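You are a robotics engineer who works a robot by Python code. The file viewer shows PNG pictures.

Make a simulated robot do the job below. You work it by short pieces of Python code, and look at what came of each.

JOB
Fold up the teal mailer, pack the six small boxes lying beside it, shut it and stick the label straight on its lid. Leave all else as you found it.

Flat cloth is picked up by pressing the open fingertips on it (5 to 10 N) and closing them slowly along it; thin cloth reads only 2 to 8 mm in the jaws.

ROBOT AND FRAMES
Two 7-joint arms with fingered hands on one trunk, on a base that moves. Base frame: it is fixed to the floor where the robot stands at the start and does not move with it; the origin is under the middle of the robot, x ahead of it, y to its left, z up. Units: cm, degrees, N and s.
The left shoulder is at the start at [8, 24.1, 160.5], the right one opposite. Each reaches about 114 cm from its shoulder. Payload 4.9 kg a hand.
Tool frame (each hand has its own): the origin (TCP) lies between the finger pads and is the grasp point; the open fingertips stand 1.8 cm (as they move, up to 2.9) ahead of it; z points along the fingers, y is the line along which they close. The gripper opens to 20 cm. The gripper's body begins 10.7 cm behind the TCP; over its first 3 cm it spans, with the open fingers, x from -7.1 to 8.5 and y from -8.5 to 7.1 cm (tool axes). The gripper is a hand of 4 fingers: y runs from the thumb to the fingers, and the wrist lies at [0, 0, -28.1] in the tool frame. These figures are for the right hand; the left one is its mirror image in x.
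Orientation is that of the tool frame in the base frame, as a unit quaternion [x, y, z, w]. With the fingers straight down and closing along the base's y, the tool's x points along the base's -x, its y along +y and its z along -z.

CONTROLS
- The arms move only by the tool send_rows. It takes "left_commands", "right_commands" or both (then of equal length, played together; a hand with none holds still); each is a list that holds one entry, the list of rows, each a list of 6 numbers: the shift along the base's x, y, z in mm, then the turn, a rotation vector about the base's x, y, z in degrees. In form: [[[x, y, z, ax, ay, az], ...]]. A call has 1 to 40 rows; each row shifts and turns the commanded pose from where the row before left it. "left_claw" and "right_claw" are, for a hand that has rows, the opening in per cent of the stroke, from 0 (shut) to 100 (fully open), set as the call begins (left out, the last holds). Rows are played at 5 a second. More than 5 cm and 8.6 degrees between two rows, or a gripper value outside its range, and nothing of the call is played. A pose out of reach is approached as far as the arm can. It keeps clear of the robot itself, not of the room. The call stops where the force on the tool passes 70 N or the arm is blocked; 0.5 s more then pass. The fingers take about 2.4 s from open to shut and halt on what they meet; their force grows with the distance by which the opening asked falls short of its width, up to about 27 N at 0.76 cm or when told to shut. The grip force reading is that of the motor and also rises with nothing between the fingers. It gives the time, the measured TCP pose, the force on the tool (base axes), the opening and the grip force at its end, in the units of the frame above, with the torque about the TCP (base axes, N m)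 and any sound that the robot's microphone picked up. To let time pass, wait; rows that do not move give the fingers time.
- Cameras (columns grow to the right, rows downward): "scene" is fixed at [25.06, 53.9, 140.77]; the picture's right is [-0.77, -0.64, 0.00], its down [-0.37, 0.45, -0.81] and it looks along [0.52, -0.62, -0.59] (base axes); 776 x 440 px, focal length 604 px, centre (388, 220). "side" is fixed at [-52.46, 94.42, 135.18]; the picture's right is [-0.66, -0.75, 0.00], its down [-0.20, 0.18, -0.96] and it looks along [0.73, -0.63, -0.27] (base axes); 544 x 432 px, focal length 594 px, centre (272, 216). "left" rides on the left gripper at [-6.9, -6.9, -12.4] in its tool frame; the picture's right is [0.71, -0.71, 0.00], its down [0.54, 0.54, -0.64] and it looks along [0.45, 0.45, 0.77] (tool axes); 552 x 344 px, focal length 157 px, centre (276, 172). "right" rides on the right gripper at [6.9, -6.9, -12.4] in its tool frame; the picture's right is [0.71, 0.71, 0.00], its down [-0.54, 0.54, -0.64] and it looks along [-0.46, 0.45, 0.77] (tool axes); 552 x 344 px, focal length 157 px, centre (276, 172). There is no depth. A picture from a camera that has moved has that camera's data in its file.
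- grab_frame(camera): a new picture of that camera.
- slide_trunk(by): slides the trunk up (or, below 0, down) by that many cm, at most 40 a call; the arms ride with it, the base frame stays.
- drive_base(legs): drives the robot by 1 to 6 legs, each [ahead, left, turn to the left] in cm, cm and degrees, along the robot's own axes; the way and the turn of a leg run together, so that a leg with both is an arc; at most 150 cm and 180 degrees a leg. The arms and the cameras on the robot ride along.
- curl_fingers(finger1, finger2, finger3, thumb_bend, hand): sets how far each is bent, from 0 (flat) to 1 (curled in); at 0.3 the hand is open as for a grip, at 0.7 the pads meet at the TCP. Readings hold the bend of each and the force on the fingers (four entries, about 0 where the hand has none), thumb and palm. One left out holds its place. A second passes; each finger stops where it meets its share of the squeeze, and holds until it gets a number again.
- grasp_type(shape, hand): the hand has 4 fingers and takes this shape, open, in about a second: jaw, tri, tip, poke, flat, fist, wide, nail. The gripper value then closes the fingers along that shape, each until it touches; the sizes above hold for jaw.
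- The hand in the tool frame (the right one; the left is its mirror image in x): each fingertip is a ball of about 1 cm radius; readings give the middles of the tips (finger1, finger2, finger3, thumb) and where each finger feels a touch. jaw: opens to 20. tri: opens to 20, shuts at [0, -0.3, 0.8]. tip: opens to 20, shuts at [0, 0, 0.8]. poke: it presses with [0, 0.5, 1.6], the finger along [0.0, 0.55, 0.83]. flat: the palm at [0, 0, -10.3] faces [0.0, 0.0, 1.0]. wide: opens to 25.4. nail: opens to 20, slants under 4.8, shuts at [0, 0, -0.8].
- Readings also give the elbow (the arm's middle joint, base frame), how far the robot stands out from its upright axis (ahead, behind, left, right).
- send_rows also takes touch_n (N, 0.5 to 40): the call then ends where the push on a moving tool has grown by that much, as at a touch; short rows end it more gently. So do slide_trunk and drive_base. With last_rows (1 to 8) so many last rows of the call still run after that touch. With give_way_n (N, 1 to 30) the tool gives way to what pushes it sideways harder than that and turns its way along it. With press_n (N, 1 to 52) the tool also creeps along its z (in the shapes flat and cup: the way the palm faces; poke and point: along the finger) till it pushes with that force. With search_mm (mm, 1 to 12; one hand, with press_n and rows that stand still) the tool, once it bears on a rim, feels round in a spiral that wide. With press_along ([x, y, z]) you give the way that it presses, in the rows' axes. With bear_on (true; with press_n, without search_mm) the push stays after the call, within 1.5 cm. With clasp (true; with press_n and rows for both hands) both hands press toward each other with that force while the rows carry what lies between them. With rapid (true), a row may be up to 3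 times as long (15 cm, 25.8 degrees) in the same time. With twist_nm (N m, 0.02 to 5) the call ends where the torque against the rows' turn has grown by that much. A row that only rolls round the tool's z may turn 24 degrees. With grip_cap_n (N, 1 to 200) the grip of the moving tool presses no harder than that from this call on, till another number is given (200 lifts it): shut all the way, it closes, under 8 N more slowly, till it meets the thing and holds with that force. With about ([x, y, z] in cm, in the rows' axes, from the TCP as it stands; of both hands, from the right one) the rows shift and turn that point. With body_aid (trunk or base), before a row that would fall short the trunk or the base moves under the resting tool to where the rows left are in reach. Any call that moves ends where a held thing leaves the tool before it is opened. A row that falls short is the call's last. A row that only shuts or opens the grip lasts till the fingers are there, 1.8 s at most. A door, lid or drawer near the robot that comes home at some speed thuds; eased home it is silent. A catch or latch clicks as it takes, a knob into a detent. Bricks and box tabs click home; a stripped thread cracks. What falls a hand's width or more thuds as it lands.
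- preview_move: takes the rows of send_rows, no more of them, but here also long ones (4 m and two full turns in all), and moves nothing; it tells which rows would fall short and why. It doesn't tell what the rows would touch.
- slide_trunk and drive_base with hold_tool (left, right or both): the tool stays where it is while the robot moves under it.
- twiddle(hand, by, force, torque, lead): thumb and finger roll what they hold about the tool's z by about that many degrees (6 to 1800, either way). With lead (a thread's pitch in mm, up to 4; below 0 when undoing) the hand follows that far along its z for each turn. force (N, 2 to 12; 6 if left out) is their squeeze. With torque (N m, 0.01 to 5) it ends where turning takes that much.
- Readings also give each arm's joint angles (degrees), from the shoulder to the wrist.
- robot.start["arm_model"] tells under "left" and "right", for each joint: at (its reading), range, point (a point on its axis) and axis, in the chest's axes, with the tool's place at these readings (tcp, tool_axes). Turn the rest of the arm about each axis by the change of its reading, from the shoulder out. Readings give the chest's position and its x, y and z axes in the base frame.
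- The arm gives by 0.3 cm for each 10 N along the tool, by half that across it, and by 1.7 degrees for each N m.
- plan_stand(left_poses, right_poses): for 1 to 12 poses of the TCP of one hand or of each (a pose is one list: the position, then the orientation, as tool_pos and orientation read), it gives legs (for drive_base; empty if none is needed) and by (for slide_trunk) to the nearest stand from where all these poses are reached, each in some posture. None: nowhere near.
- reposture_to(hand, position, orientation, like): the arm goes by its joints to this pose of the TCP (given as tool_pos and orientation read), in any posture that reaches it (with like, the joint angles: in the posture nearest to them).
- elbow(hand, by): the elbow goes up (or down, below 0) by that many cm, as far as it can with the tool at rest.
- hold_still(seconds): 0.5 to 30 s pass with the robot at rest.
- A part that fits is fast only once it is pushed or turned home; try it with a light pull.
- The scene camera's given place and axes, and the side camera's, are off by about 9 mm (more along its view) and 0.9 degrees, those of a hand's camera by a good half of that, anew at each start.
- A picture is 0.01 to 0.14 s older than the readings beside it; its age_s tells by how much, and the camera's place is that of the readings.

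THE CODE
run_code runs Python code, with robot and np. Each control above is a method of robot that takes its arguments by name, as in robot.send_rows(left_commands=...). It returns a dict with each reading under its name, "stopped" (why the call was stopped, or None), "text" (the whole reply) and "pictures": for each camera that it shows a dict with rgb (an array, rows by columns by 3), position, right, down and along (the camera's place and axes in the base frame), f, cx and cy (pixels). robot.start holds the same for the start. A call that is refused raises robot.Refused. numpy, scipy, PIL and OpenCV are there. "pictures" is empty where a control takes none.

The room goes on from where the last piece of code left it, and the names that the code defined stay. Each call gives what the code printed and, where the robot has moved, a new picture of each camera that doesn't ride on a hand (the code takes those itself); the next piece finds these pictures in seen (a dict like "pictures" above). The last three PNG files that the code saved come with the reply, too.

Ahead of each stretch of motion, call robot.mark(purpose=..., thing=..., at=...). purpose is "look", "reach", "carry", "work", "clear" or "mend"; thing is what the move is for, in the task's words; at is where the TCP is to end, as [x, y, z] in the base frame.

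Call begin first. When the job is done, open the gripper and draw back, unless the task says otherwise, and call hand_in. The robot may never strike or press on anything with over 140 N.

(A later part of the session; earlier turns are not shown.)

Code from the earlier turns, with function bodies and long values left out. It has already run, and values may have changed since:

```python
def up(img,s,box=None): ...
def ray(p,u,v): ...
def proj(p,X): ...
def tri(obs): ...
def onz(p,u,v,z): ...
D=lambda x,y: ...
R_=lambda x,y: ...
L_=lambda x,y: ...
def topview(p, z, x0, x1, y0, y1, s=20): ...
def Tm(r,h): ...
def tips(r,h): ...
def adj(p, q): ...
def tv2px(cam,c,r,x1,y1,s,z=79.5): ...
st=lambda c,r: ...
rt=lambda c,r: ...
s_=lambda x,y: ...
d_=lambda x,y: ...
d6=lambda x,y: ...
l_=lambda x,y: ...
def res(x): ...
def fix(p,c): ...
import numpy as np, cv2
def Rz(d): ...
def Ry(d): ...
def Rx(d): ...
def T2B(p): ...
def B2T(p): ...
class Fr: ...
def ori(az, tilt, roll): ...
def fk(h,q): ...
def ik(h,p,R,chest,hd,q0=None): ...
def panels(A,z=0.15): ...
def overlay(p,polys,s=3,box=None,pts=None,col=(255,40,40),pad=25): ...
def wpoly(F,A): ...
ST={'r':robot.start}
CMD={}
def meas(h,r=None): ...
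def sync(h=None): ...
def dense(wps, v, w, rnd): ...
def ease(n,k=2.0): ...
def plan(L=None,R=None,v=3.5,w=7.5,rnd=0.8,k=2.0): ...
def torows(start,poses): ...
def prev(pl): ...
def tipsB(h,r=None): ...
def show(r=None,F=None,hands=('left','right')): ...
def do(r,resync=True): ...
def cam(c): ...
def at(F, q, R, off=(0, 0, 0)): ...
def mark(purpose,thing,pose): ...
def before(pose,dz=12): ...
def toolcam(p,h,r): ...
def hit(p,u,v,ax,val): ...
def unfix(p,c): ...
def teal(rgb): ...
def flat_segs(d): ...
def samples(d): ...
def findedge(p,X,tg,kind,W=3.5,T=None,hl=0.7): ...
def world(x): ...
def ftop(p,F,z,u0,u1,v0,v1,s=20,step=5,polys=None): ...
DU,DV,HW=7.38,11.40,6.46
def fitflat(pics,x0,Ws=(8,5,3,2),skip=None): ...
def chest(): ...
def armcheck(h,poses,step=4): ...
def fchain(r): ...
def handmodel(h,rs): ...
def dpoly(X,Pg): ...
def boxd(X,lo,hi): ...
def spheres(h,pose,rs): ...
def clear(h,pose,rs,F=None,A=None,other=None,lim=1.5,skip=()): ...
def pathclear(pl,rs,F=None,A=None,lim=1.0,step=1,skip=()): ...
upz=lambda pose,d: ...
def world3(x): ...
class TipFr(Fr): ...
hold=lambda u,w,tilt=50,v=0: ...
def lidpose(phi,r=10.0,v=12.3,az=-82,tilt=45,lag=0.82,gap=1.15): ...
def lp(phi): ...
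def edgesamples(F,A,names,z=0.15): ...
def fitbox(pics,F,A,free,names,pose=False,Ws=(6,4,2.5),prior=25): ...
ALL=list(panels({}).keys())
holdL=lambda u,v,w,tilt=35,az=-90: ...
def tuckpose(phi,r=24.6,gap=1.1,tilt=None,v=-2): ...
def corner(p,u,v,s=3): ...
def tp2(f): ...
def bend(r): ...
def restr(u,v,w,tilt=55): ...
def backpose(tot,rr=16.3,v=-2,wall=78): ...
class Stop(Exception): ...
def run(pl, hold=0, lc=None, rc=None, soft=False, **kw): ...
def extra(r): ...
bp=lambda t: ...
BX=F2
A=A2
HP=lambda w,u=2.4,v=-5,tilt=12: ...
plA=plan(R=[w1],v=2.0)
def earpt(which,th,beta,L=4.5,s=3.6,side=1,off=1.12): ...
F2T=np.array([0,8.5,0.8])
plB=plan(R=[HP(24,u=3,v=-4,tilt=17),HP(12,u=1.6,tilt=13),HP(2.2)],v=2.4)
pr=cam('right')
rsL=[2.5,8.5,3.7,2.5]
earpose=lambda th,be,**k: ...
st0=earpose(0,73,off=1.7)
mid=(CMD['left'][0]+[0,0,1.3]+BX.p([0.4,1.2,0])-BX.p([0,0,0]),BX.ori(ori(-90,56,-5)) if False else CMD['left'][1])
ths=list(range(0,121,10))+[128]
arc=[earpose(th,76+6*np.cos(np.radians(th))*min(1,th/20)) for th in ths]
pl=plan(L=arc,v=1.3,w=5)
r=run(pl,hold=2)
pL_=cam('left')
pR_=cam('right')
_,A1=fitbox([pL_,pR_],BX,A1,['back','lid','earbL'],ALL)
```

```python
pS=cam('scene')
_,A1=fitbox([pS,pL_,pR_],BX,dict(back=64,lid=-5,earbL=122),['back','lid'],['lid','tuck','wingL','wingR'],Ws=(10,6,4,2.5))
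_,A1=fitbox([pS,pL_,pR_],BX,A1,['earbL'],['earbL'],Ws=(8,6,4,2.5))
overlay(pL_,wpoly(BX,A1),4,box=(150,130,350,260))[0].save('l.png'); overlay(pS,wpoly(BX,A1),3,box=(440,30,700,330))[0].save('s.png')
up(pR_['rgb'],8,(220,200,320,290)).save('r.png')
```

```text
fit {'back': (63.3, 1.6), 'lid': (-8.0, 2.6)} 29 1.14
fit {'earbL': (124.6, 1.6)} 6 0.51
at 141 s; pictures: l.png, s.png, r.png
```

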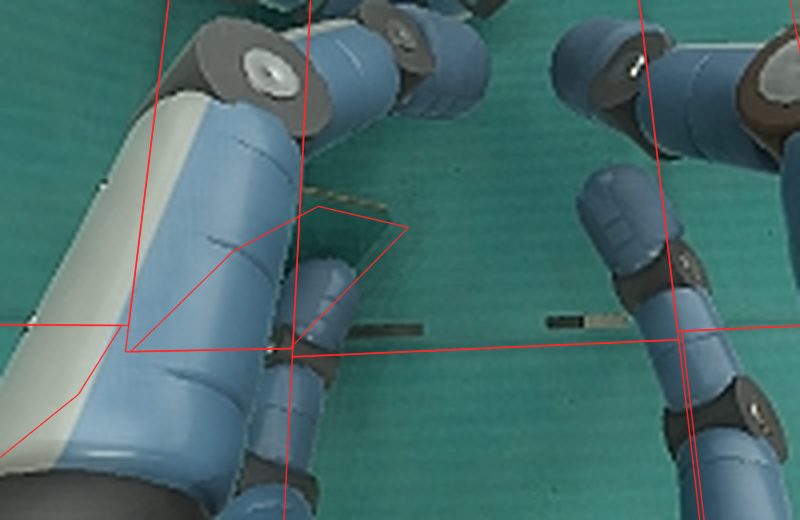

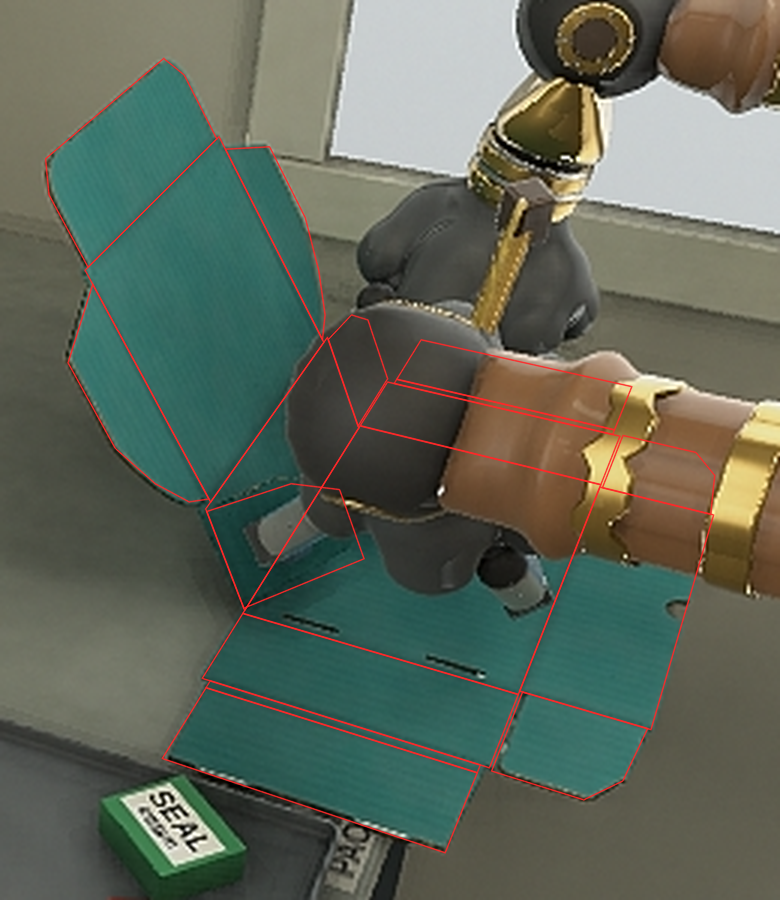

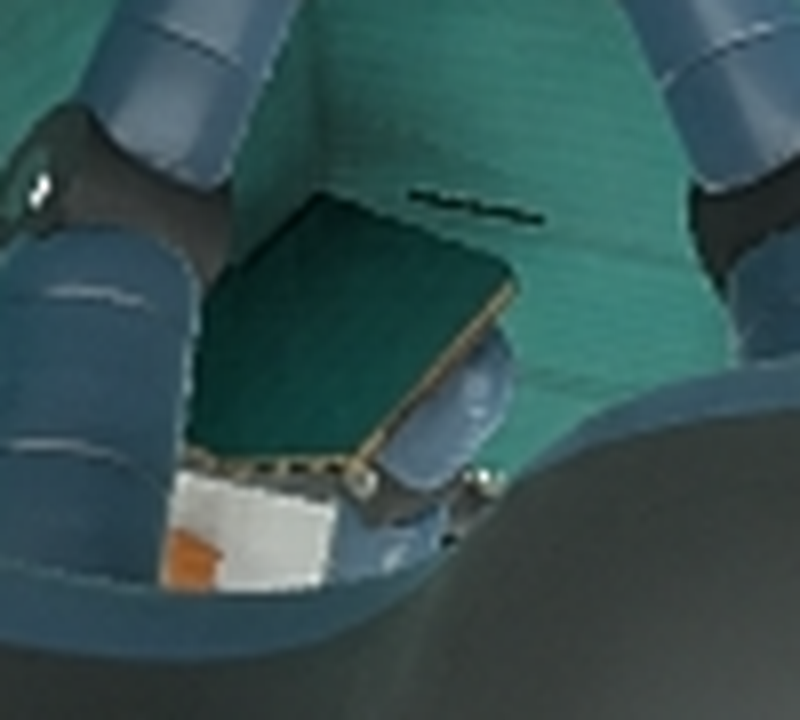

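```python
r=ST['r']; print(r['left_bend'],r['left_fingertips'],r['left_finger forces'],r['left_grasp_force'],r['right_fingertips'],r['right_bend'])
for j in robot.start['arm_model']['left']['joints'] if 'joints' in robot.start['arm_model']['left'] else []: print(j['range'])
print(robot.start['arm_model']['left'].keys())
S_,rad_,nm_=spheres('left',(np.zeros(3),np.eye(3)),[8.5]*4)
print(S_[16:32].round(1))
```

```text
[0.64, 0.37, 0.58, 0.64] [[-2.49, -0.01, 0.82], [-0.54, 9.35, 0.59], [3.77, -0.23, 1.09], [-0.07, -2.49, 0.9]] [0.1, 0.9, 0.0, 0.0, 0.0, 0.1] 0.3 [[2.33, -0.11, 0.98], [-0.1, 2.14, 0.82], [-2.01, 0.02, 0.72], [0.02, -2.07, 0.85]] [0.65, 0.65, 0.66, 0.66]
dict_keys(['at', 'range', 'point', 'axis', 'slides', 'tcp', 'tool_axes'])
[[  0.    5.8 -11.3]
 [  0.    6.3 -10.3]
 [  0.    6.8  -9.3]
 [  0.    7.4  -8.4]
 [  0.    7.9  -7.4]
 [  0.    8.4  -6.4]
 [  0.    8.9  -5.4]
 [  0.    8.9  -4.6]
 [  0.    8.9  -3.9]
 [  0.    8.9  -3.2]
 [  0.    8.9  -2.4]
 [  0.    8.9  -1.6]
 [  0.    8.8  -1. ]
 [  0.    8.7  -0.4]
 [  0.    8.6   0.2]
 [  0.    8.5   0.8]]
at 141 s; pictures: none, as the robot has not moved
```

```python
g=robot.grab_frame(camera='left'); print({k:v for k,v in g.items() if k not in('pictures','text')}); print(robot.start['arm_model']['left']['range'],robot.start['arm_model']['right']['range'])
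```

```text
{'stopped': None, 'taken': ''}
[[-107.0, 107.0], [-66.0, 124.0], [-147.0, 147.0], [2.0, 147.0], [-164.0, 164.0], [-115.0, 115.0], [-172.0, 172.0]] [[-107.0, 107.0], [-66.0, 124.0], [-147.0, 147.0], [2.0, 147.0], [-164.0, 164.0], [-115.0, 115.0], [-172.0, 172.0]]
at 141 s; pictures: none, as the robot has not moved
```

```python
A=dict(back=72.,lid=-5.,earbL=68.)
def frontpt(th,L=4.8,v=6,off=1.15):
    t=np.radians(th); return np.array([-DU,v,0.12])+L*np.array([-np.cos(t),0,np.sin(t)])+off*np.array([-np.sin(t),0,-np.cos(t)])
def frontpose(th,**k):
    f=np.clip(th/90,0,1)
    return at(BX,frontpt(th,**k),ori(-47,88-14*f,-90),F2T)
way=[at(BX,[2.2,13,6],ori(-88,60,-48),F2T),at(BX,[-6,13.5,6.5],ori(-72,70,-66),F2T),at(BX,[-16,10.5,2.5],ori(-53,84,-86),F2T),at(BX,[-16.3,9.5,-2.3],ori(-48,88,-90),F2T),frontpose(0,off=2.2)]
pl=plan(L=way,v=3.0,w=7)
print(len(pl['left'])); pathclear(pl,{'left':rsL,'right':[2]*4},BX,A,lim=1.0,skip=('earbL',))
armcheck('left',pl['left'])
arc=[frontpose(th) for th in range(0,136,15)]
for th,ps in zip(range(0,136,15),arc): print(th,clear('left',ps,rsL,BX,dict(A,front=th),other=(CMD['right'],[2]*4),lim=1.0))
pl2=plan(L=way+arc,v=3.0,w=7); print(len(pl2['left'])); print(prev(pl2))
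```

```text
16
l [ 45. -37.  10.] [-15.   0.   3.  83.  58. -77.  44.] 0.0 elbow [ 5. -4. 34.] wrist [ 45. -13.  25.]
l [ 40. -34.  13.] [-11. -12.   2.  94.  68. -69.  59.] 0.0 elbow [-4. -2. 34.] wrist [36. -9. 24.]
l [ 35. -34.  13.] [ -7. -24.  -4.  95.  87. -52.  60.] 0.0 elbow [-14.  -2.  36.] wrist [23. -9. 19.]
l [ 31. -35.   8.] [  0. -28. -13.  79. 121. -47.  38.] 0.0 elbow [-16.  -5.  37.] wrist [ 13. -13.   9.]
l [ 34. -38.   6.] [ -3. -21. -18.  72. 135. -42.  29.] 0.0 elbow [-12.  -4.  36.] wrist [ 16. -17.   7.]
0 {'front': (0.1, 'f2tip')}
15 {'front': (0.1, 'f2tip')}
30 {'front': (0.1, 'f2tip')}
45 {'front': (0.1, 'f2tip')}
60 {'front': (0.1, 'f2tip')}
75 {'front': (0.1, 'f2tip')}
90 {'front': (0.0, 'f2tip')}
105 {'front': (0.0, 'f2tip'), 'otherhand': (2.6, 'thtip')}
120 {'front': (0.0, 'f2tip'), 'otherhand': (1.9, 'thtip')}
135 {'front': (0.0, 'f2tip'), 'otherhand': (1.5, 'thtip')}
21
preview 21 rows: every row is in reach
left fingertips at the last pose, as now bent (base frame): [[52.6, -28.5, 92.3], [49.3, -28.2, 83.4], [49.1, -33.7, 92.4], [51.6, -30.9, 94.7]]
None
at 141 s; pictures: scene, side
```

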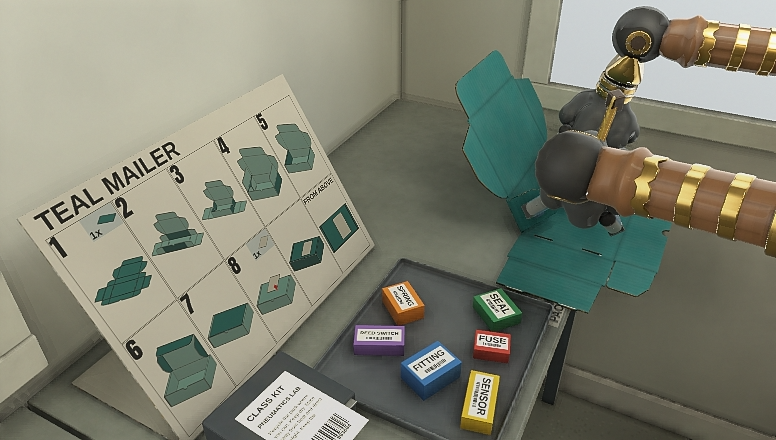

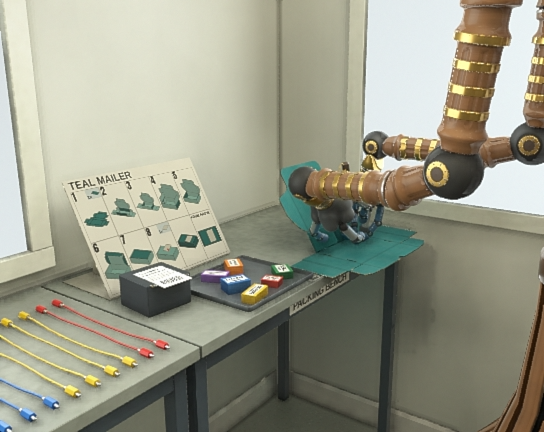

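```python
def frontpose(th,v=6.8,**k):
    f=np.clip(th/90,0,1)
    return at(BX,frontpt(th,v=v,**k),ori(-47,88-14*f,-90),F2T)
way[-1]=frontpose(0,off=2.2)
pl=plan(L=way,v=2.8,w=7)
mark('reach','teal mailer: under the front wall',way[-1])
r=run(pl); show(F=BX); print(r['left_bend'],r['left_fingertips'])
pL_=cam('left'); pS=cam('scene'); pR_=cam('right')
_,A=fitbox([pS,pL_,pR_],BX,A,['back','lid','earbL'],['lid','tuck','wingL','wingR','earbL'],Ws=(10,6,4,2.5))
overlay(pL_,wpoly(BX,A),2)[0].save('l.png'); overlay(pS,wpoly(BX,A),3,box=(440,30,700,330))[0].save('s.png')
```

```text
>> ['right_still pressing with: 30', 'right_touch: [[1.77, 0.61, 1.88], [0.54, 1.83, 1.9], -, -]']
t 144.8 stopped None | chest [-0.9, -28.63, 158.77] [('right_touch', [[1.77, 0.61, 1.88], [0.54, 1.83, 1.9], None, None])]
  left tcp [-12.52   7.16   6.48] err [ 0.01 -0.01  0.04] 0.3 F [-0.3 -0.   0.9] M [ 0.    0.02 -0.01] w 1.99 ff [0.1, 0.0, 0.0, 0.0, 0.1, 0.0]
     tips [[-10.1, 8.3, 6.5], [-12.1, 6.8, -2.0], [-14.5, 3.8, 6.7], [-11.8, 6.5, 8.9]] q [9, -24, -20, 74, 122, -47, 35] elbowT [-13.  -7.  37.]
  right tcp [ 3.91 -4.78  2.51] err [ 0.29  0.22 -0.07] 0.4 F [ 2.1  1.5 27.4] M [0.05 0.26 0.01] w 2.0 ff [12.0, 14.8, 0.0, 0.0, 0.0, 0.0]
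     tips [[2.7, -6.1, 1.5], [2.7, -3.4, 1.4], [5.4, -3.3, 2.1], [5.5, -6.3, 2.0]] q [0, -3, -2, 93, -1, -78, -131] elbowT [  3. -52.  34.]
[0.64, 0.4, 0.58, 0.64] [[-2.49, -0.01, 0.82], [0.02, 8.41, 0.85], [3.77, -0.23, 1.09], [-0.07, -2.49, 0.9]]
fit {'back': (61.1, 1.1), 'lid': (-4.4, 1.7), 'earbL': (68.6, 7.7)} 32 0.46
at 145 s; pictures: scene, side, l.png, s.png
```

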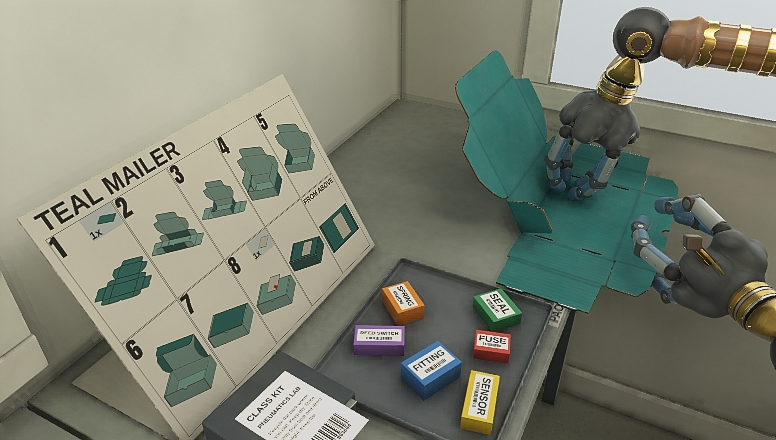

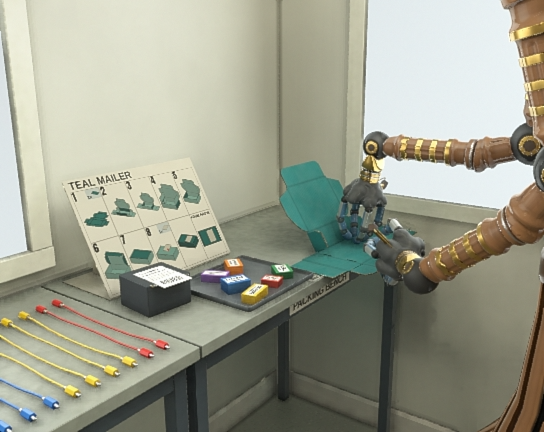

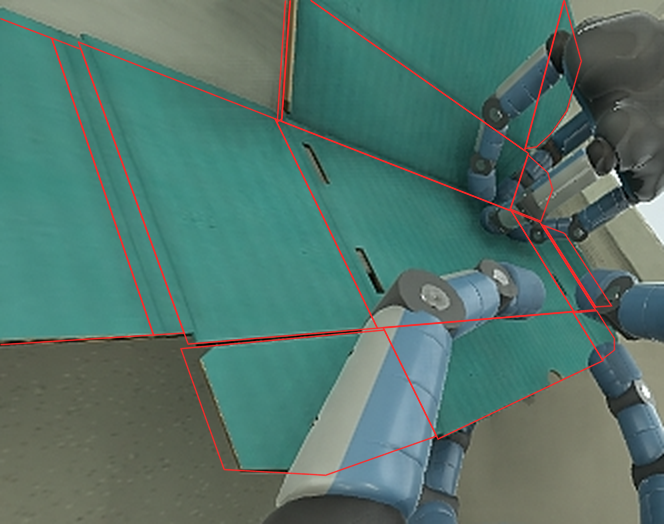

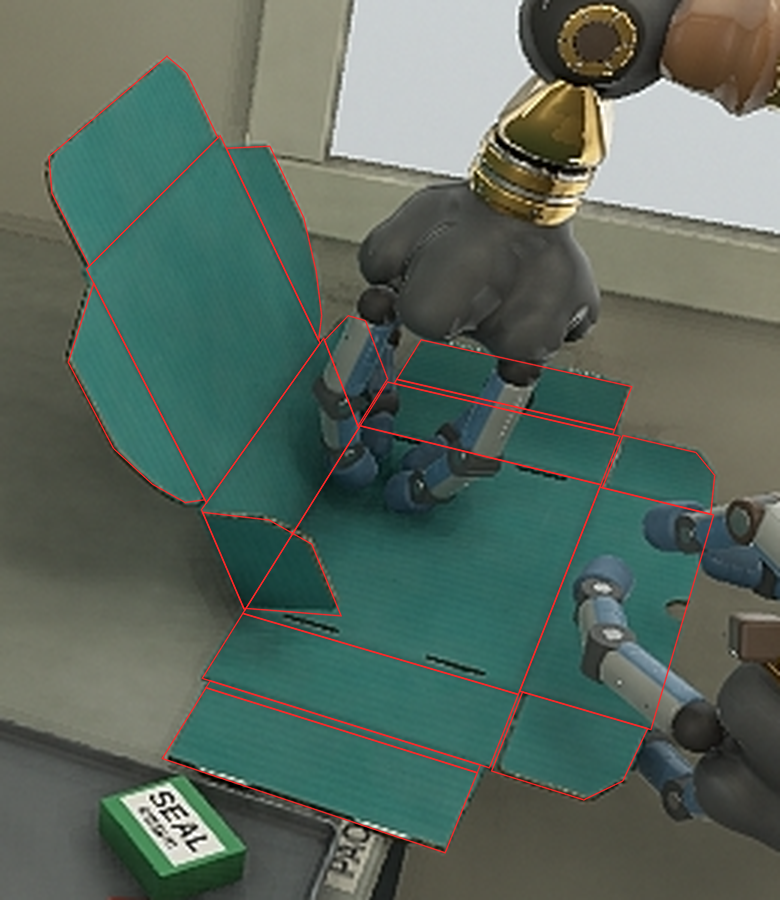

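```python
sync('left')
ths=list(range(0,121,10))+[128]
arc=[frontpose(th) for th in ths]
pl=plan(L=arc,v=1.1,w=5)
print(len(pl['left']))
mark('work','teal mailer: fold the front wall up',arc[-1])
r=run(pl,hold=2); show(F=BX); print(r['left_bend'],r['left_fingertips'])
pL_=cam('left'); pS=cam('scene'); pR_=cam('right')
A1=dict(A,front=122)
_,A1=fitbox([pS,pL_,pR_],BX,A1,['front'],['front','earfL','earfR'],Ws=(10,6,4,2.5))
overlay(pL_,wpoly(BX,A1),2)[0].save('l.png'); overlay(pS,wpoly(BX,A1),3,box=(440,30,700,330))[0].save('s.png')
```

```text
14
  >> ['left_mean force: [-2.22, -0.84, 3.09]', 'left_touch: [-, [0.13, 9.22, 1.76], -, -]', 'right_mean force: [2.73, -0.61, 30.45]', 'right_still pressing with: 30', 'right_touch: [[1.59, 0.65, 1.8], [0.69, 1.6, 1.79], -, -]']
t 148.5 stopped None | chest [-0.92, -28.49, 158.8] [('left_touch', [None, [0.13, 9.22, 1.76], None, None]), ('right_touch', [[1.59, 0.65, 1.8], [0.69, 1.6, 1.79], None, None])]
  left tcp [-4.37  5.77 13.12] err [-0.1   0.12  0.12] 0.3 F [-2.2  0.2  2.5] M [0.1  0.27 0.01] w 1.99 ff [0.0, 3.2, 0.0, 0.1, 0.0, 0.0]
     tips [[-2.0, 6.9, 12.9], [-6.1, 6.7, 4.4], [-6.4, 2.4, 13.1], [-3.3, 4.7, 15.3]] q [-14, -20, -12, 95, 80, -22, 90] elbowT [-10.  -2.  35.]
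  right tcp [ 3.86 -5.06  2.37] err [ 0.24 -0.06 -0.21] 0.4 F [ 2.4 -1.7 29.6] M [-0.02  0.31 -0.03] w 1.99 ff [17.9, 12.3, 0.0, 0.1, 0.0, 0.1]
     tips [[2.6, -6.3, 1.4], [2.7, -3.9, 1.4], [5.4, -3.6, 2.0], [5.5, -6.5, 1.8]] q [0, -3, -2, 93, -1, -78, -131] elbowT [  4. -52.  34.]
[0.64, 0.39, 0.58, 0.64] [[-2.49, -0.01, 0.82], [0.59, 8.86, 0.65], [3.77, -0.23, 1.09], [-0.07, -2.49, 0.9]]
fit {'front': (119.4, 0.8)} 23 0.79
at 149 s; pictures: scene, side, l.png, s.png
```

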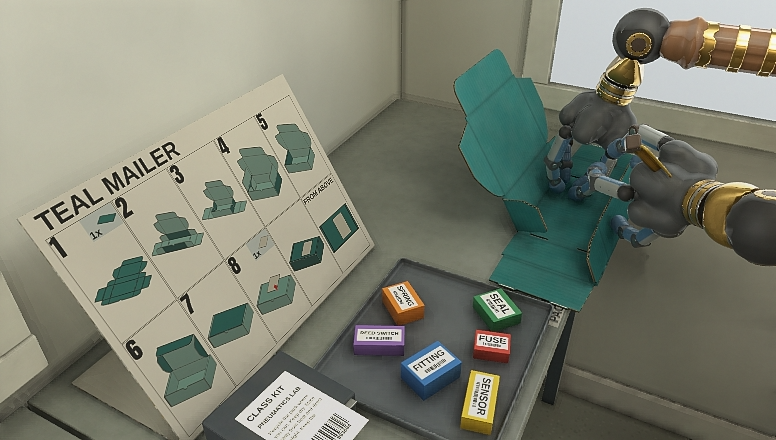

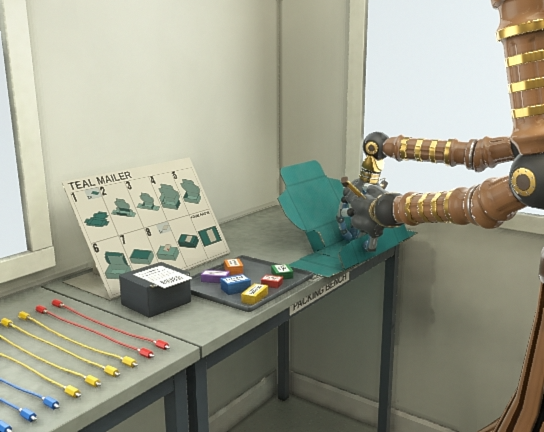

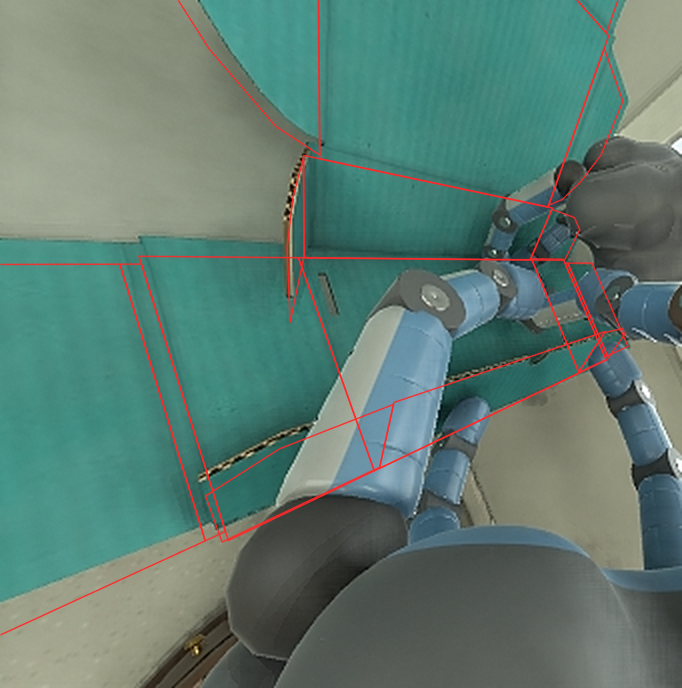

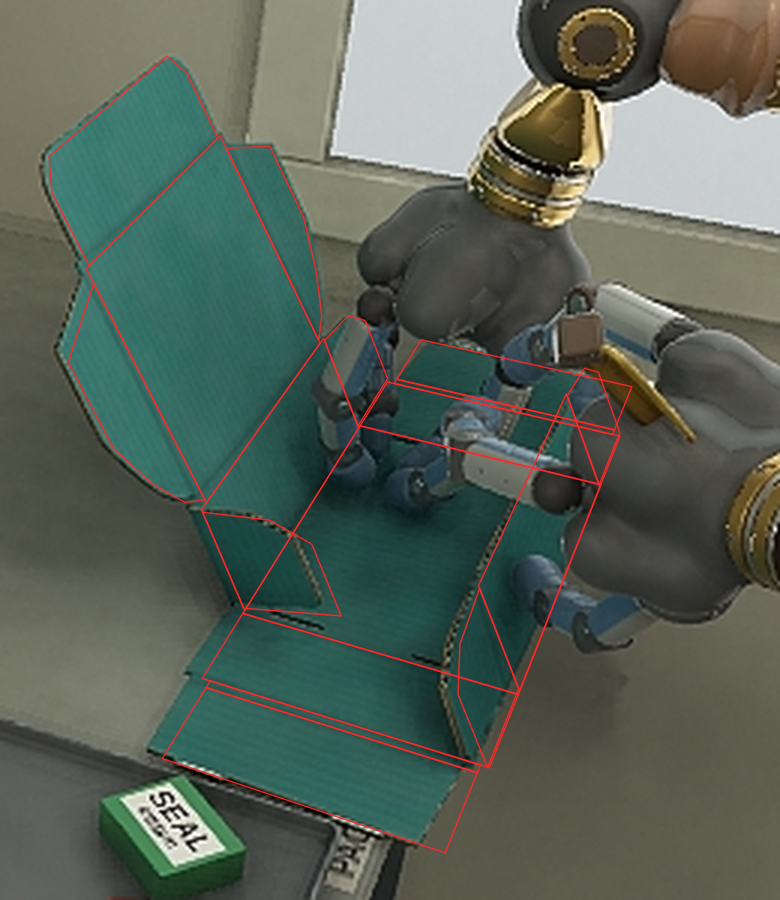

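```python
F1=Fr(BX.a+0.4,BX.b,BX.h-3.5)
F1,A1=fitbox([pS,pL_,pR_],F1,dict(A,front=119),['front','back','lid','earbL'],ALL,pose=True,Ws=(10,6,4,2.5))
overlay(pL_,wpoly(F1,A1),2)[0].save('l.png'); overlay(pS,wpoly(F1,A1),3,box=(440,30,700,330))[0].save('s.png'); overlay(pR_,wpoly(F1,A1),2)[0].save('r.png')
show(F=F1)
```

```text
fit {'front': (117.0, 0.4), 'back': (59.7, 1.2), 'lid': (-2.7, 1.9), 'earbL': (70.8, 0.8), 'a': (47.0, 0.0), 'b': (-44.9, 0.0), 'h': (-3.4, 0.1)} 138 0.7
t 148.5 stopped None | chest [-0.92, -28.49, 158.8] [('left_touch', [None, [0.13, 9.22, 1.76], None, None]), ('right_touch', [[1.59, 0.65, 1.8], [0.69, 1.6, 1.79], None, None])]
  left tcp [-4.89  5.62 13.12] err [-0.11  0.11  0.12] 0.3 F [-2.2  0.1  2.5] M [0.09 0.27 0.01] w 1.99 ff [0.0, 3.2, 0.0, 0.1, 0.0, 0.0]
     tips [[-2.6, 6.8, 12.9], [-6.6, 6.4, 4.4], [-6.8, 2.2, 13.1], [-3.7, 4.6, 15.3]] q [-14, -20, -12, 95, 80, -22, 90] elbowT [-10.  -2.  35.]
  right tcp [ 3.74 -4.89  2.37] err [ 0.24 -0.05 -0.21] 0.4 F [ 2.5 -1.6 29.6] M [-0.03  0.31 -0.03] w 1.99 ff [17.9, 12.3, 0.0, 0.1, 0.0, 0.1]
     tips [[2.6, -6.2, 1.4], [2.5, -3.8, 1.4], [5.2, -3.4, 2.0], [5.4, -6.3, 1.8]] q [0, -3, -2, 93, -1, -78, -131] elbowT [  4. -52.  34.]
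at 149 s; pictures: l.png, s.png, r.png
```

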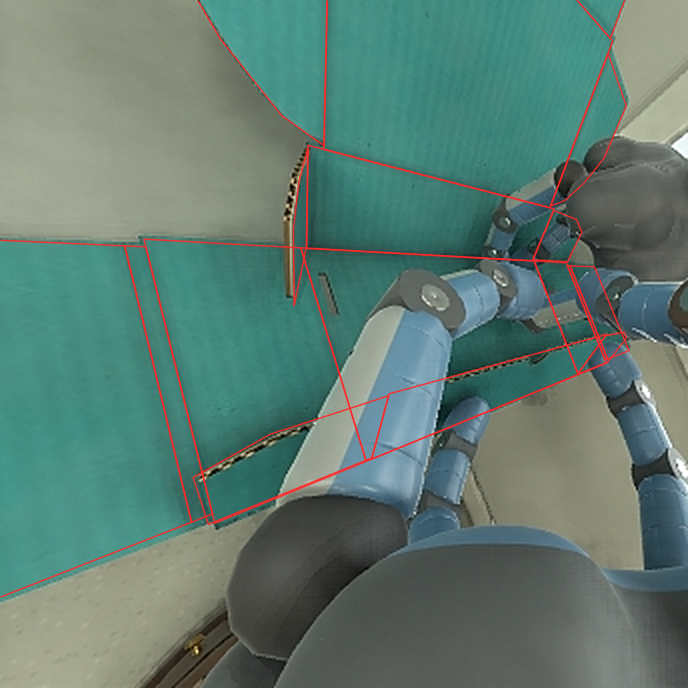

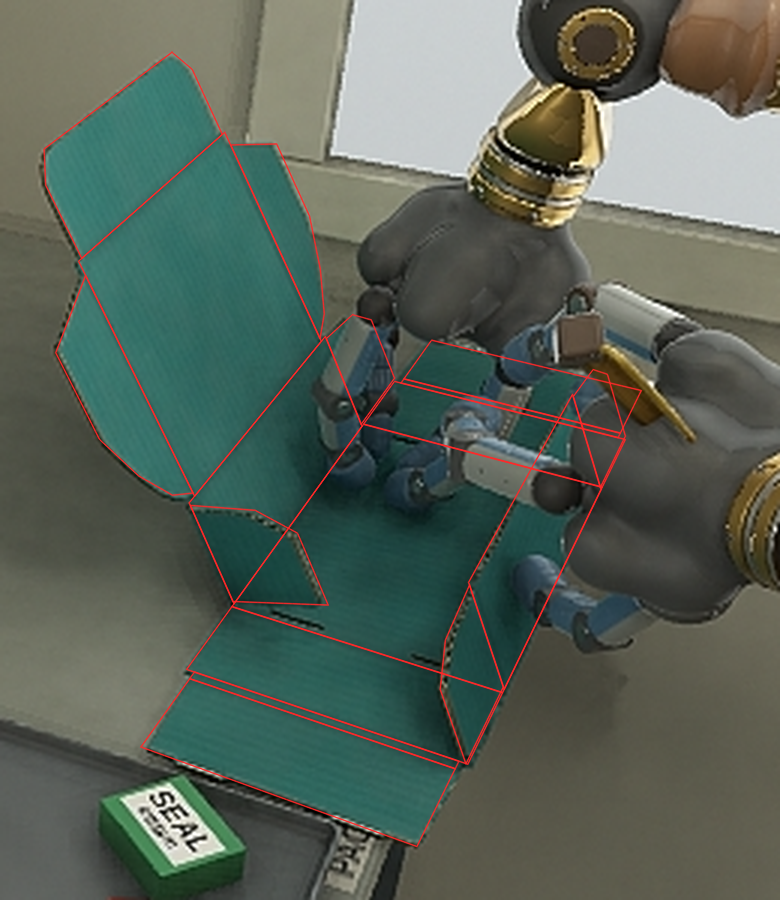

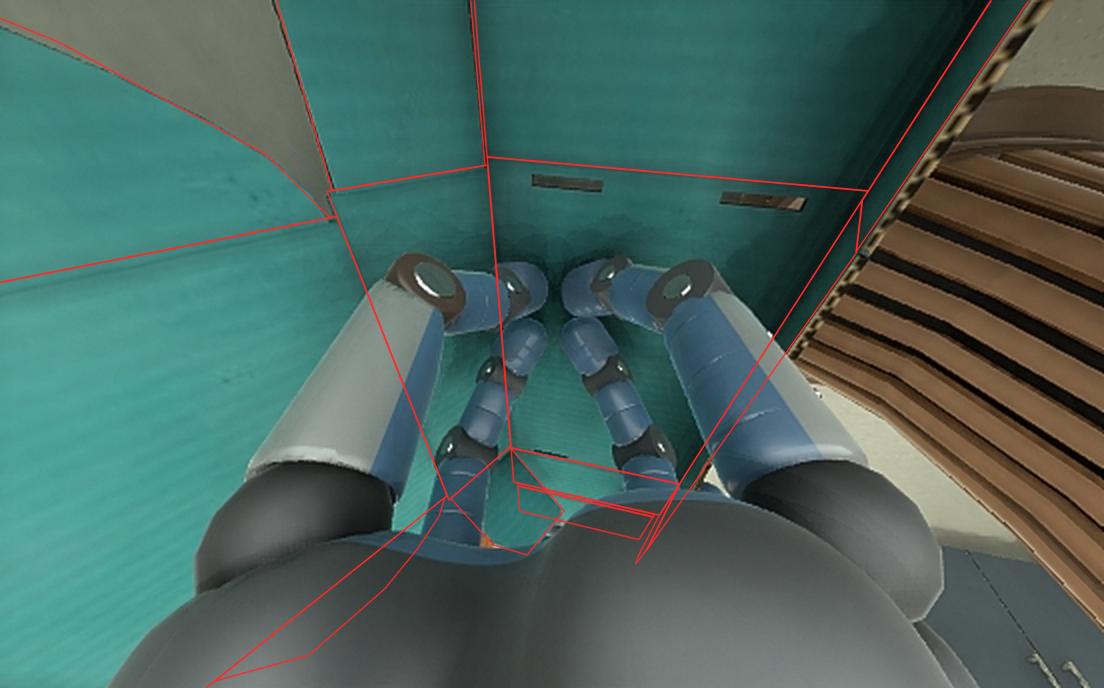

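```python
BX=F1; A=dict(A1)
# continue the arc from where the tip is, allowing for the finger's give
tip0=BX.inv(CMD['left'][0]+CMD['left'][1]@F2T); print(tip0.round(2),frontpt(117).round(2))
Rl=CMD['left'][1]
d=tip0-frontpt(117,v=tip0[1])
arc=[(BX.p(frontpt(th,v=tip0[1]+0.3*(th-117)/16)+d)-Rl@F2T,Rl) for th in (122,127,133)]
for ps in arc: print(clear('left',ps,rsL,BX,dict(A,front=133),other=(CMD['right'],[2]*4),lim=1.0))
print(clear('right',meas('right'),[2]*4,BX,dict(A,front=133),lim=1.0))
mark('work','teal mailer: fold the front wall up',arc[-1])
r=run(plan(L=arc,v=0.6,w=5),hold=1); show(F=BX); print(r['left_fingertips'])
pL_=cam('left'); pS=cam('scene'); pR_=cam('right')
F1,A1=fitbox([pS,pL_,pR_],BX,dict(A,front=131),['front','back','lid','earbL'],ALL,pose=True,Ws=(8,6,4,2.5))
overlay(pL_,wpoly(F1,A1),2)[0].save('l.png')
```

```text
[-5.9   6.62  4.61] [-6.24  6.    4.92]
{'front': (0.4, 'f2tip'), 'otherhand': (2.3, 'thtip')}
{'front': (0.0, 'f2tip'), 'otherhand': (2.2, 'f3tip')}
{'front': (-0.4, 'f2tip'), 'otherhand': (2.1, 'f3tip')}
{'table': (0.2, 'f1tip'), 'base': (0.0, 'f1tip'), 'front': (0.5, 'f2mid')}
  >> ['left_touch: [-, [0.08, 8.62, 1.87], -, -]', 'right_still pressing with: 30', 'right_touch: [[1.69, 0.65, 1.83], [0.74, 1.69, 1.79], -, -]']
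t 150.2 stopped None | chest [-0.92, -28.47, 158.8] [('left_touch', [None, [0.08, 8.62, 1.87], None, None]), ('right_touch', [[1.69, 0.65, 1.83], [0.74, 1.69, 1.79], None, None])]
  left tcp [-3.59  5.87 12.6 ] err [-0.08  0.06  0.1 ] 0.2 F [-3.1  2.4  3.2] M [ 0.21  0.3  -0.02] w 1.99 ff [0.0, 4.7, 0.0, 0.0, 0.1, 0.1]
     tips [[-1.3, 7.1, 12.4], [-5.2, 6.6, 4.4], [-5.5, 2.4, 12.5], [-2.4, 4.8, 14.7]] q [-13, -18, -11, 93, 81, -22, 90] elbowT [-9. -2. 35.]
  right tcp [ 3.83 -4.78  2.51] err [ 0.33  0.05 -0.07] 0.4 F [ 3.4 -0.5 30.8] M [-0.04  0.32  0.02] w 1.98 ff [15.0, 15.4, 0.0, 0.1, 0.1, 0.0]
     tips [[2.7, -6.1, 1.5], [2.6, -3.7, 1.5], [5.3, -3.3, 2.1], [5.5, -6.2, 2.0]] q [0, -3, -2, 93, -1, -78, -131] elbowT [  4. -52.  34.]
[[-2.49, -0.01, 0.82], [0.61, 8.37, 0.73], [3.77, -0.23, 1.09], [-0.07, -2.49, 0.9]]
fit {'front': (138.5, 1.4), 'back': (58.4, 1.0), 'lid': (-0.6, 1.5), 'earbL': (75.7, 1.5), 'a': (46.9, 0.0), 'b': (-44.8, 0.0), 'h': (-3.5, 0.1)} 146 0.69
at 150 s; pictures: scene, side, l.png
```

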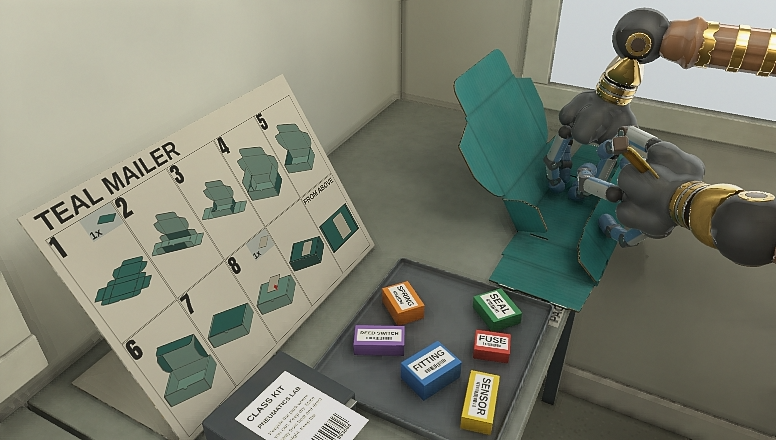

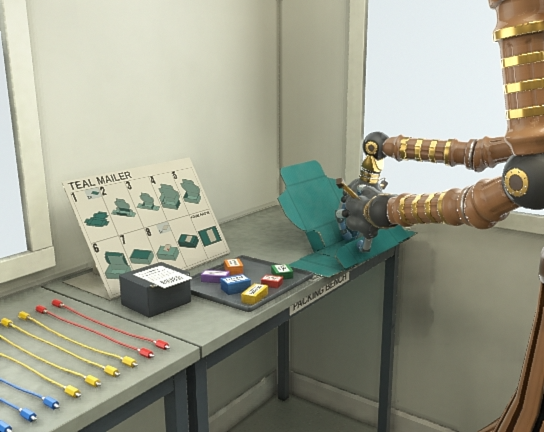

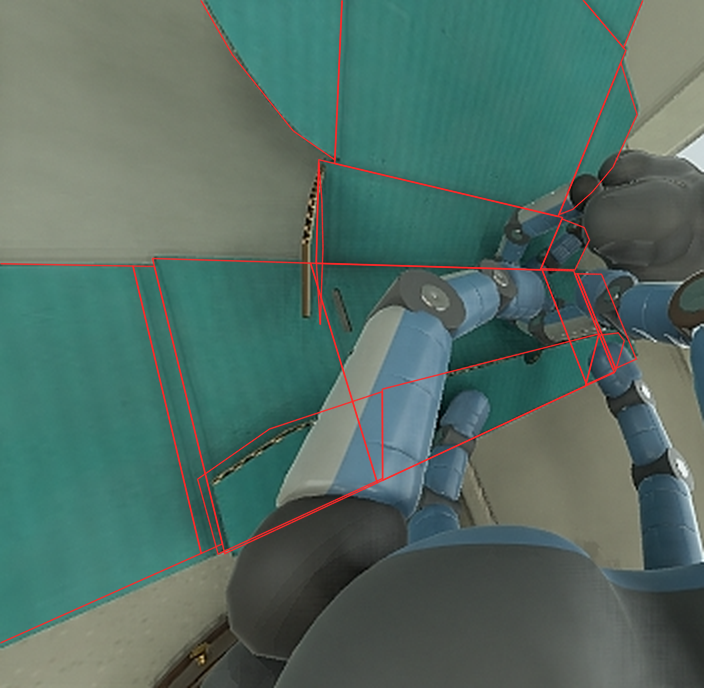

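```python
BX=Fr(46.95,-44.85,-3.45); A=dict(back=60.,lid=-3.,earbL=69.,front=73.)
def fearpose(th,be,**k):
    f=np.clip(th/110,0,1)
    return at(BX,earpt('f',th,be,L=5.0,s=3.5,**k),ori(-52-20*f,74,-90),F2T)
way=[at(BX,frontpt(105,v=8,off=1.3),ori(-50,74,-90),F2T),at(BX,frontpt(72,v=10.5,off=1.6,L=4.5),ori(-51,74,-90),F2T),fearpose(0,72,off=1.8)]
pl=plan(L=way,v=2.0,w=6)
pathclear(pl,{'left':rsL,'right':[2]*4},BX,A,lim=0.8,skip=('front',))
ths=list(range(0,131,10))+[134]
bes=np.interp(ths,[0,10,20,40,90,134],[73,82,88,84,76,70])
arc=[fearpose(th,be) for th,be in zip(ths,bes)]
for th,be,ps in list(zip(ths,bes,arc))[::2]: print(th,clear('left',ps,rsL,BX,dict(A,front=be,earfL=th),other=(CMD['right'],[2]*4),lim=1.0))
mark('reach','teal mailer: front left ear',way[-1])
r=run(pl); show(F=BX,hands=('left',))
pL_=cam('left'); pS=cam('scene'); pR_=cam('right')
F1,A1=fitbox([pS,pL_,pR_],BX,A,['front','back','lid'],ALL,pose=True,Ws=(8,6,4,2.5))
overlay(pL_,wpoly(F1,A1),2)[0].save('l.png'); overlay(pS,wpoly(F1,A1),3,box=(440,30,700,330))[0].save('s.png')
```

```text
0 l {'earfL': (-1.0, 'f2mid'), 'otherhand': (2.7, 'thtip')}
1 l {'earfL': (-0.8, 'f2mid')}
2 l {'earfL': (-0.3, 'f2mid')}
3 l {'earfL': (0.2, 'f2dist')}
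4 l {'earfL': (0.4, 'f2tip')}
5 l {'earfL': (0.7, 'f2tip')}
6 l {'earfL': (0.7, 'f2tip')}
7 l {'earfL': (0.8, 'f2tip')}
8 l {'earfL': (0.8, 'f2tip')}
0 {'earfL': (0.0, 'f2tip')}
20 {'earfL': (0.0, 'f2tip')}
40 {'earfL': (0.0, 'f2tip')}
60 {'earfL': (0.0, 'f2tip')}
80 {'earfL': (0.0, 'f2tip')}
100 {'earfL': (0.0, 'f2tip')}
120 {'earfL': (0.0, 'f2tip')}
134 {'earfL': (0.0, 'f2tip')}
  >> ['right_still pressing with: 30', 'right_touch: [[1.54, 0.74, 1.87], [0.72, 1.73, 1.89], -, -]']
t 152.5 stopped None | chest [-0.88, -28.54, 158.69] [('right_touch', [[1.54, 0.74, 1.87], [0.72, 1.73, 1.89], None, None])]
  left tcp [-9.24 14.91 11.07] err [-0.02 -0.02 -0.21] 0.2 F [-0.2 -0.4 -0.1] M [ 0.04 -0.03  0.01] w 1.99 ff [0.0, 0.0, 0.1, 0.0, 0.0, 0.0]
     tips [[-6.8, 15.8, 10.9], [-10.3, 16.2, 2.7], [-11.5, 11.7, 11.0], [-8.2, 13.7, 13.2]] q [-14, -25, 2, 96, 88, -42, 79] elbowT [-14.   0.  37.]
fit {'front': (70.4, 0.8), 'back': (60.4, 1.3), 'lid': (-3.3, 2.1), 'a': (47.1, 0.1), 'b': (-45.0, 0.0), 'h': (-3.2, 0.1)} 120 0.65
at 153 s; pictures: scene, side, l.png, s.png
```

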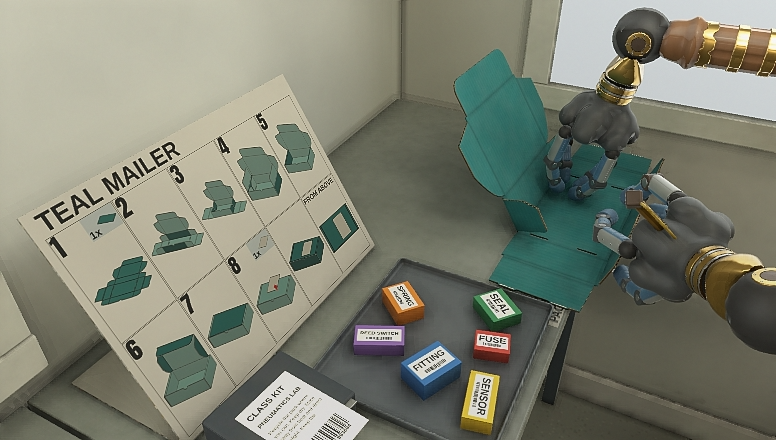

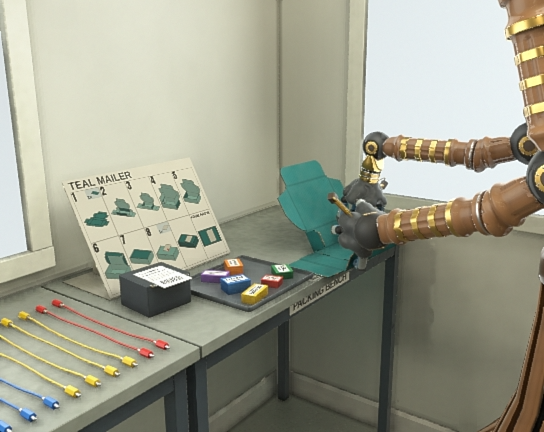

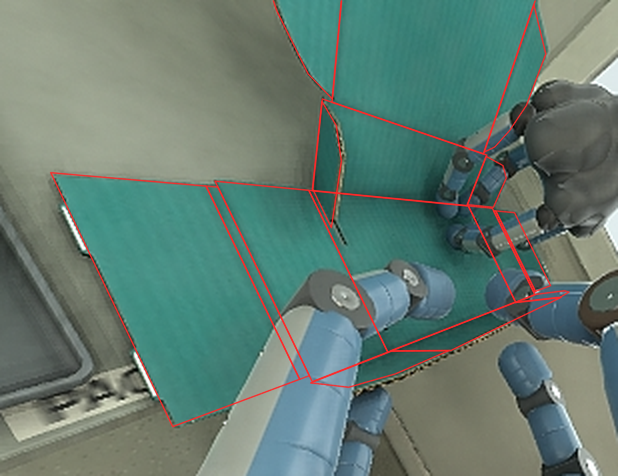

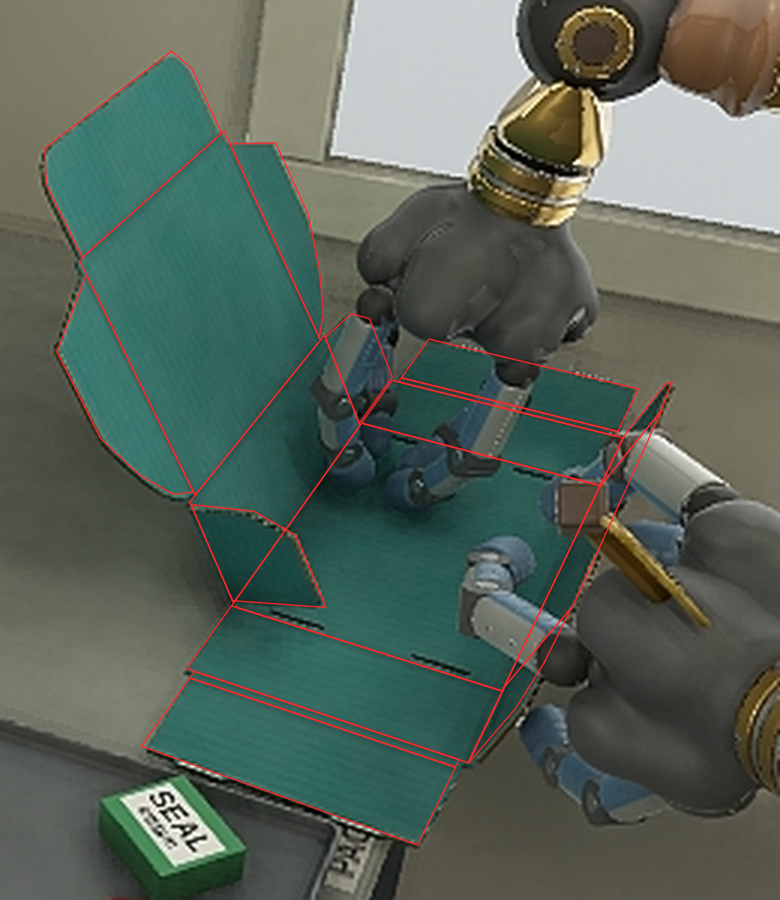

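```python
sync('left'); BX=Fr(47.0,-44.9,-3.3); A['front']=70.
bes=np.interp(ths,[0,10,20,40,90,134],[71,80,86,82,74,69])
arc=[fearpose(th,be) for th,be in zip(ths,bes)]
mark('work','teal mailer: fold the front left ear in',arc[-1])
r=run(plan(L=arc,v=1.3,w=5),hold=1); show(F=BX); print(r['left_fingertips'])
pL_=cam('left'); pS=cam('scene'); pR_=cam('right')
F1,A1=fitbox([pS,pL_,pR_],BX,dict(A,front=66,earfL=128),['front','back','lid','earfL'],ALL,pose=True,Ws=(8,6,4,2.5))
overlay(pL_,wpoly(F1,A1),2)[0].save('l.png'); overlay(pS,wpoly(F1,A1),3,box=(440,30,700,330))[0].save('s.png')
```

```text
>> ['left_touch: [-, [1.3, 9.38, 1.59], -, -]', 'right_still pressing with: 30', 'right_touch: [[2.03, 0.59, 2.06], [0.53, 2.07, 2.02], -, -]']
t 155.6 stopped None | chest [-0.85, -28.55, 158.68] [('left_touch', [None, [1.3, 9.38, 1.59], None, None]), ('right_touch', [[2.03, 0.59, 2.06], [0.53, 2.07, 2.02], None, None])]
  left tcp [-3.95  6.98 13.47] err [ 0.13 -0.02  0.12] 0.2 F [1.  0.3 0.4] M [-0.01 -0.04  0.  ] w 1.99 ff [0.0, 0.8, 0.1, 0.0, 0.0, 0.0]
     tips [[-1.3, 7.0, 13.3], [-5.2, 8.6, 4.6], [-7.2, 4.8, 13.4], [-3.4, 5.5, 15.6]] q [-20, -10, 6, 88, 79, -60, 85] elbowT [-2. -2. 34.]
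  right tcp [ 3.89 -4.68  2.63] err [0.39 0.14 0.05] 0.4 F [ 2.7  0.4 28.4] M [0.02 0.25 0.01] w 1.98 ff [14.7, 13.0, 0.0, 0.1, 0.1, 0.0]
     tips [[2.6, -6.2, 1.4], [2.6, -3.1, 1.4], [5.4, -3.2, 2.2], [5.5, -6.1, 2.1]] q [0, -3, -2, 93, -1, -78, -131] elbowT [  3. -52.  34.]
[[-2.49, -0.01, 0.82], [0.69, 9.06, 0.67], [3.77, -0.23, 1.09], [-0.07, -2.49, 0.9]]
fit {'front': (59.3, 2.5), 'back': (64.1, 1.4), 'lid': (-8.7, 2.2), 'earfL': (128.9, 4.0), 'a': (47.1, 0.1), 'b': (-44.9, 0.1), 'h': (-2.9, 0.2)} 103 0.93
at 156 s; pictures: scene, side, l.png, s.png
```

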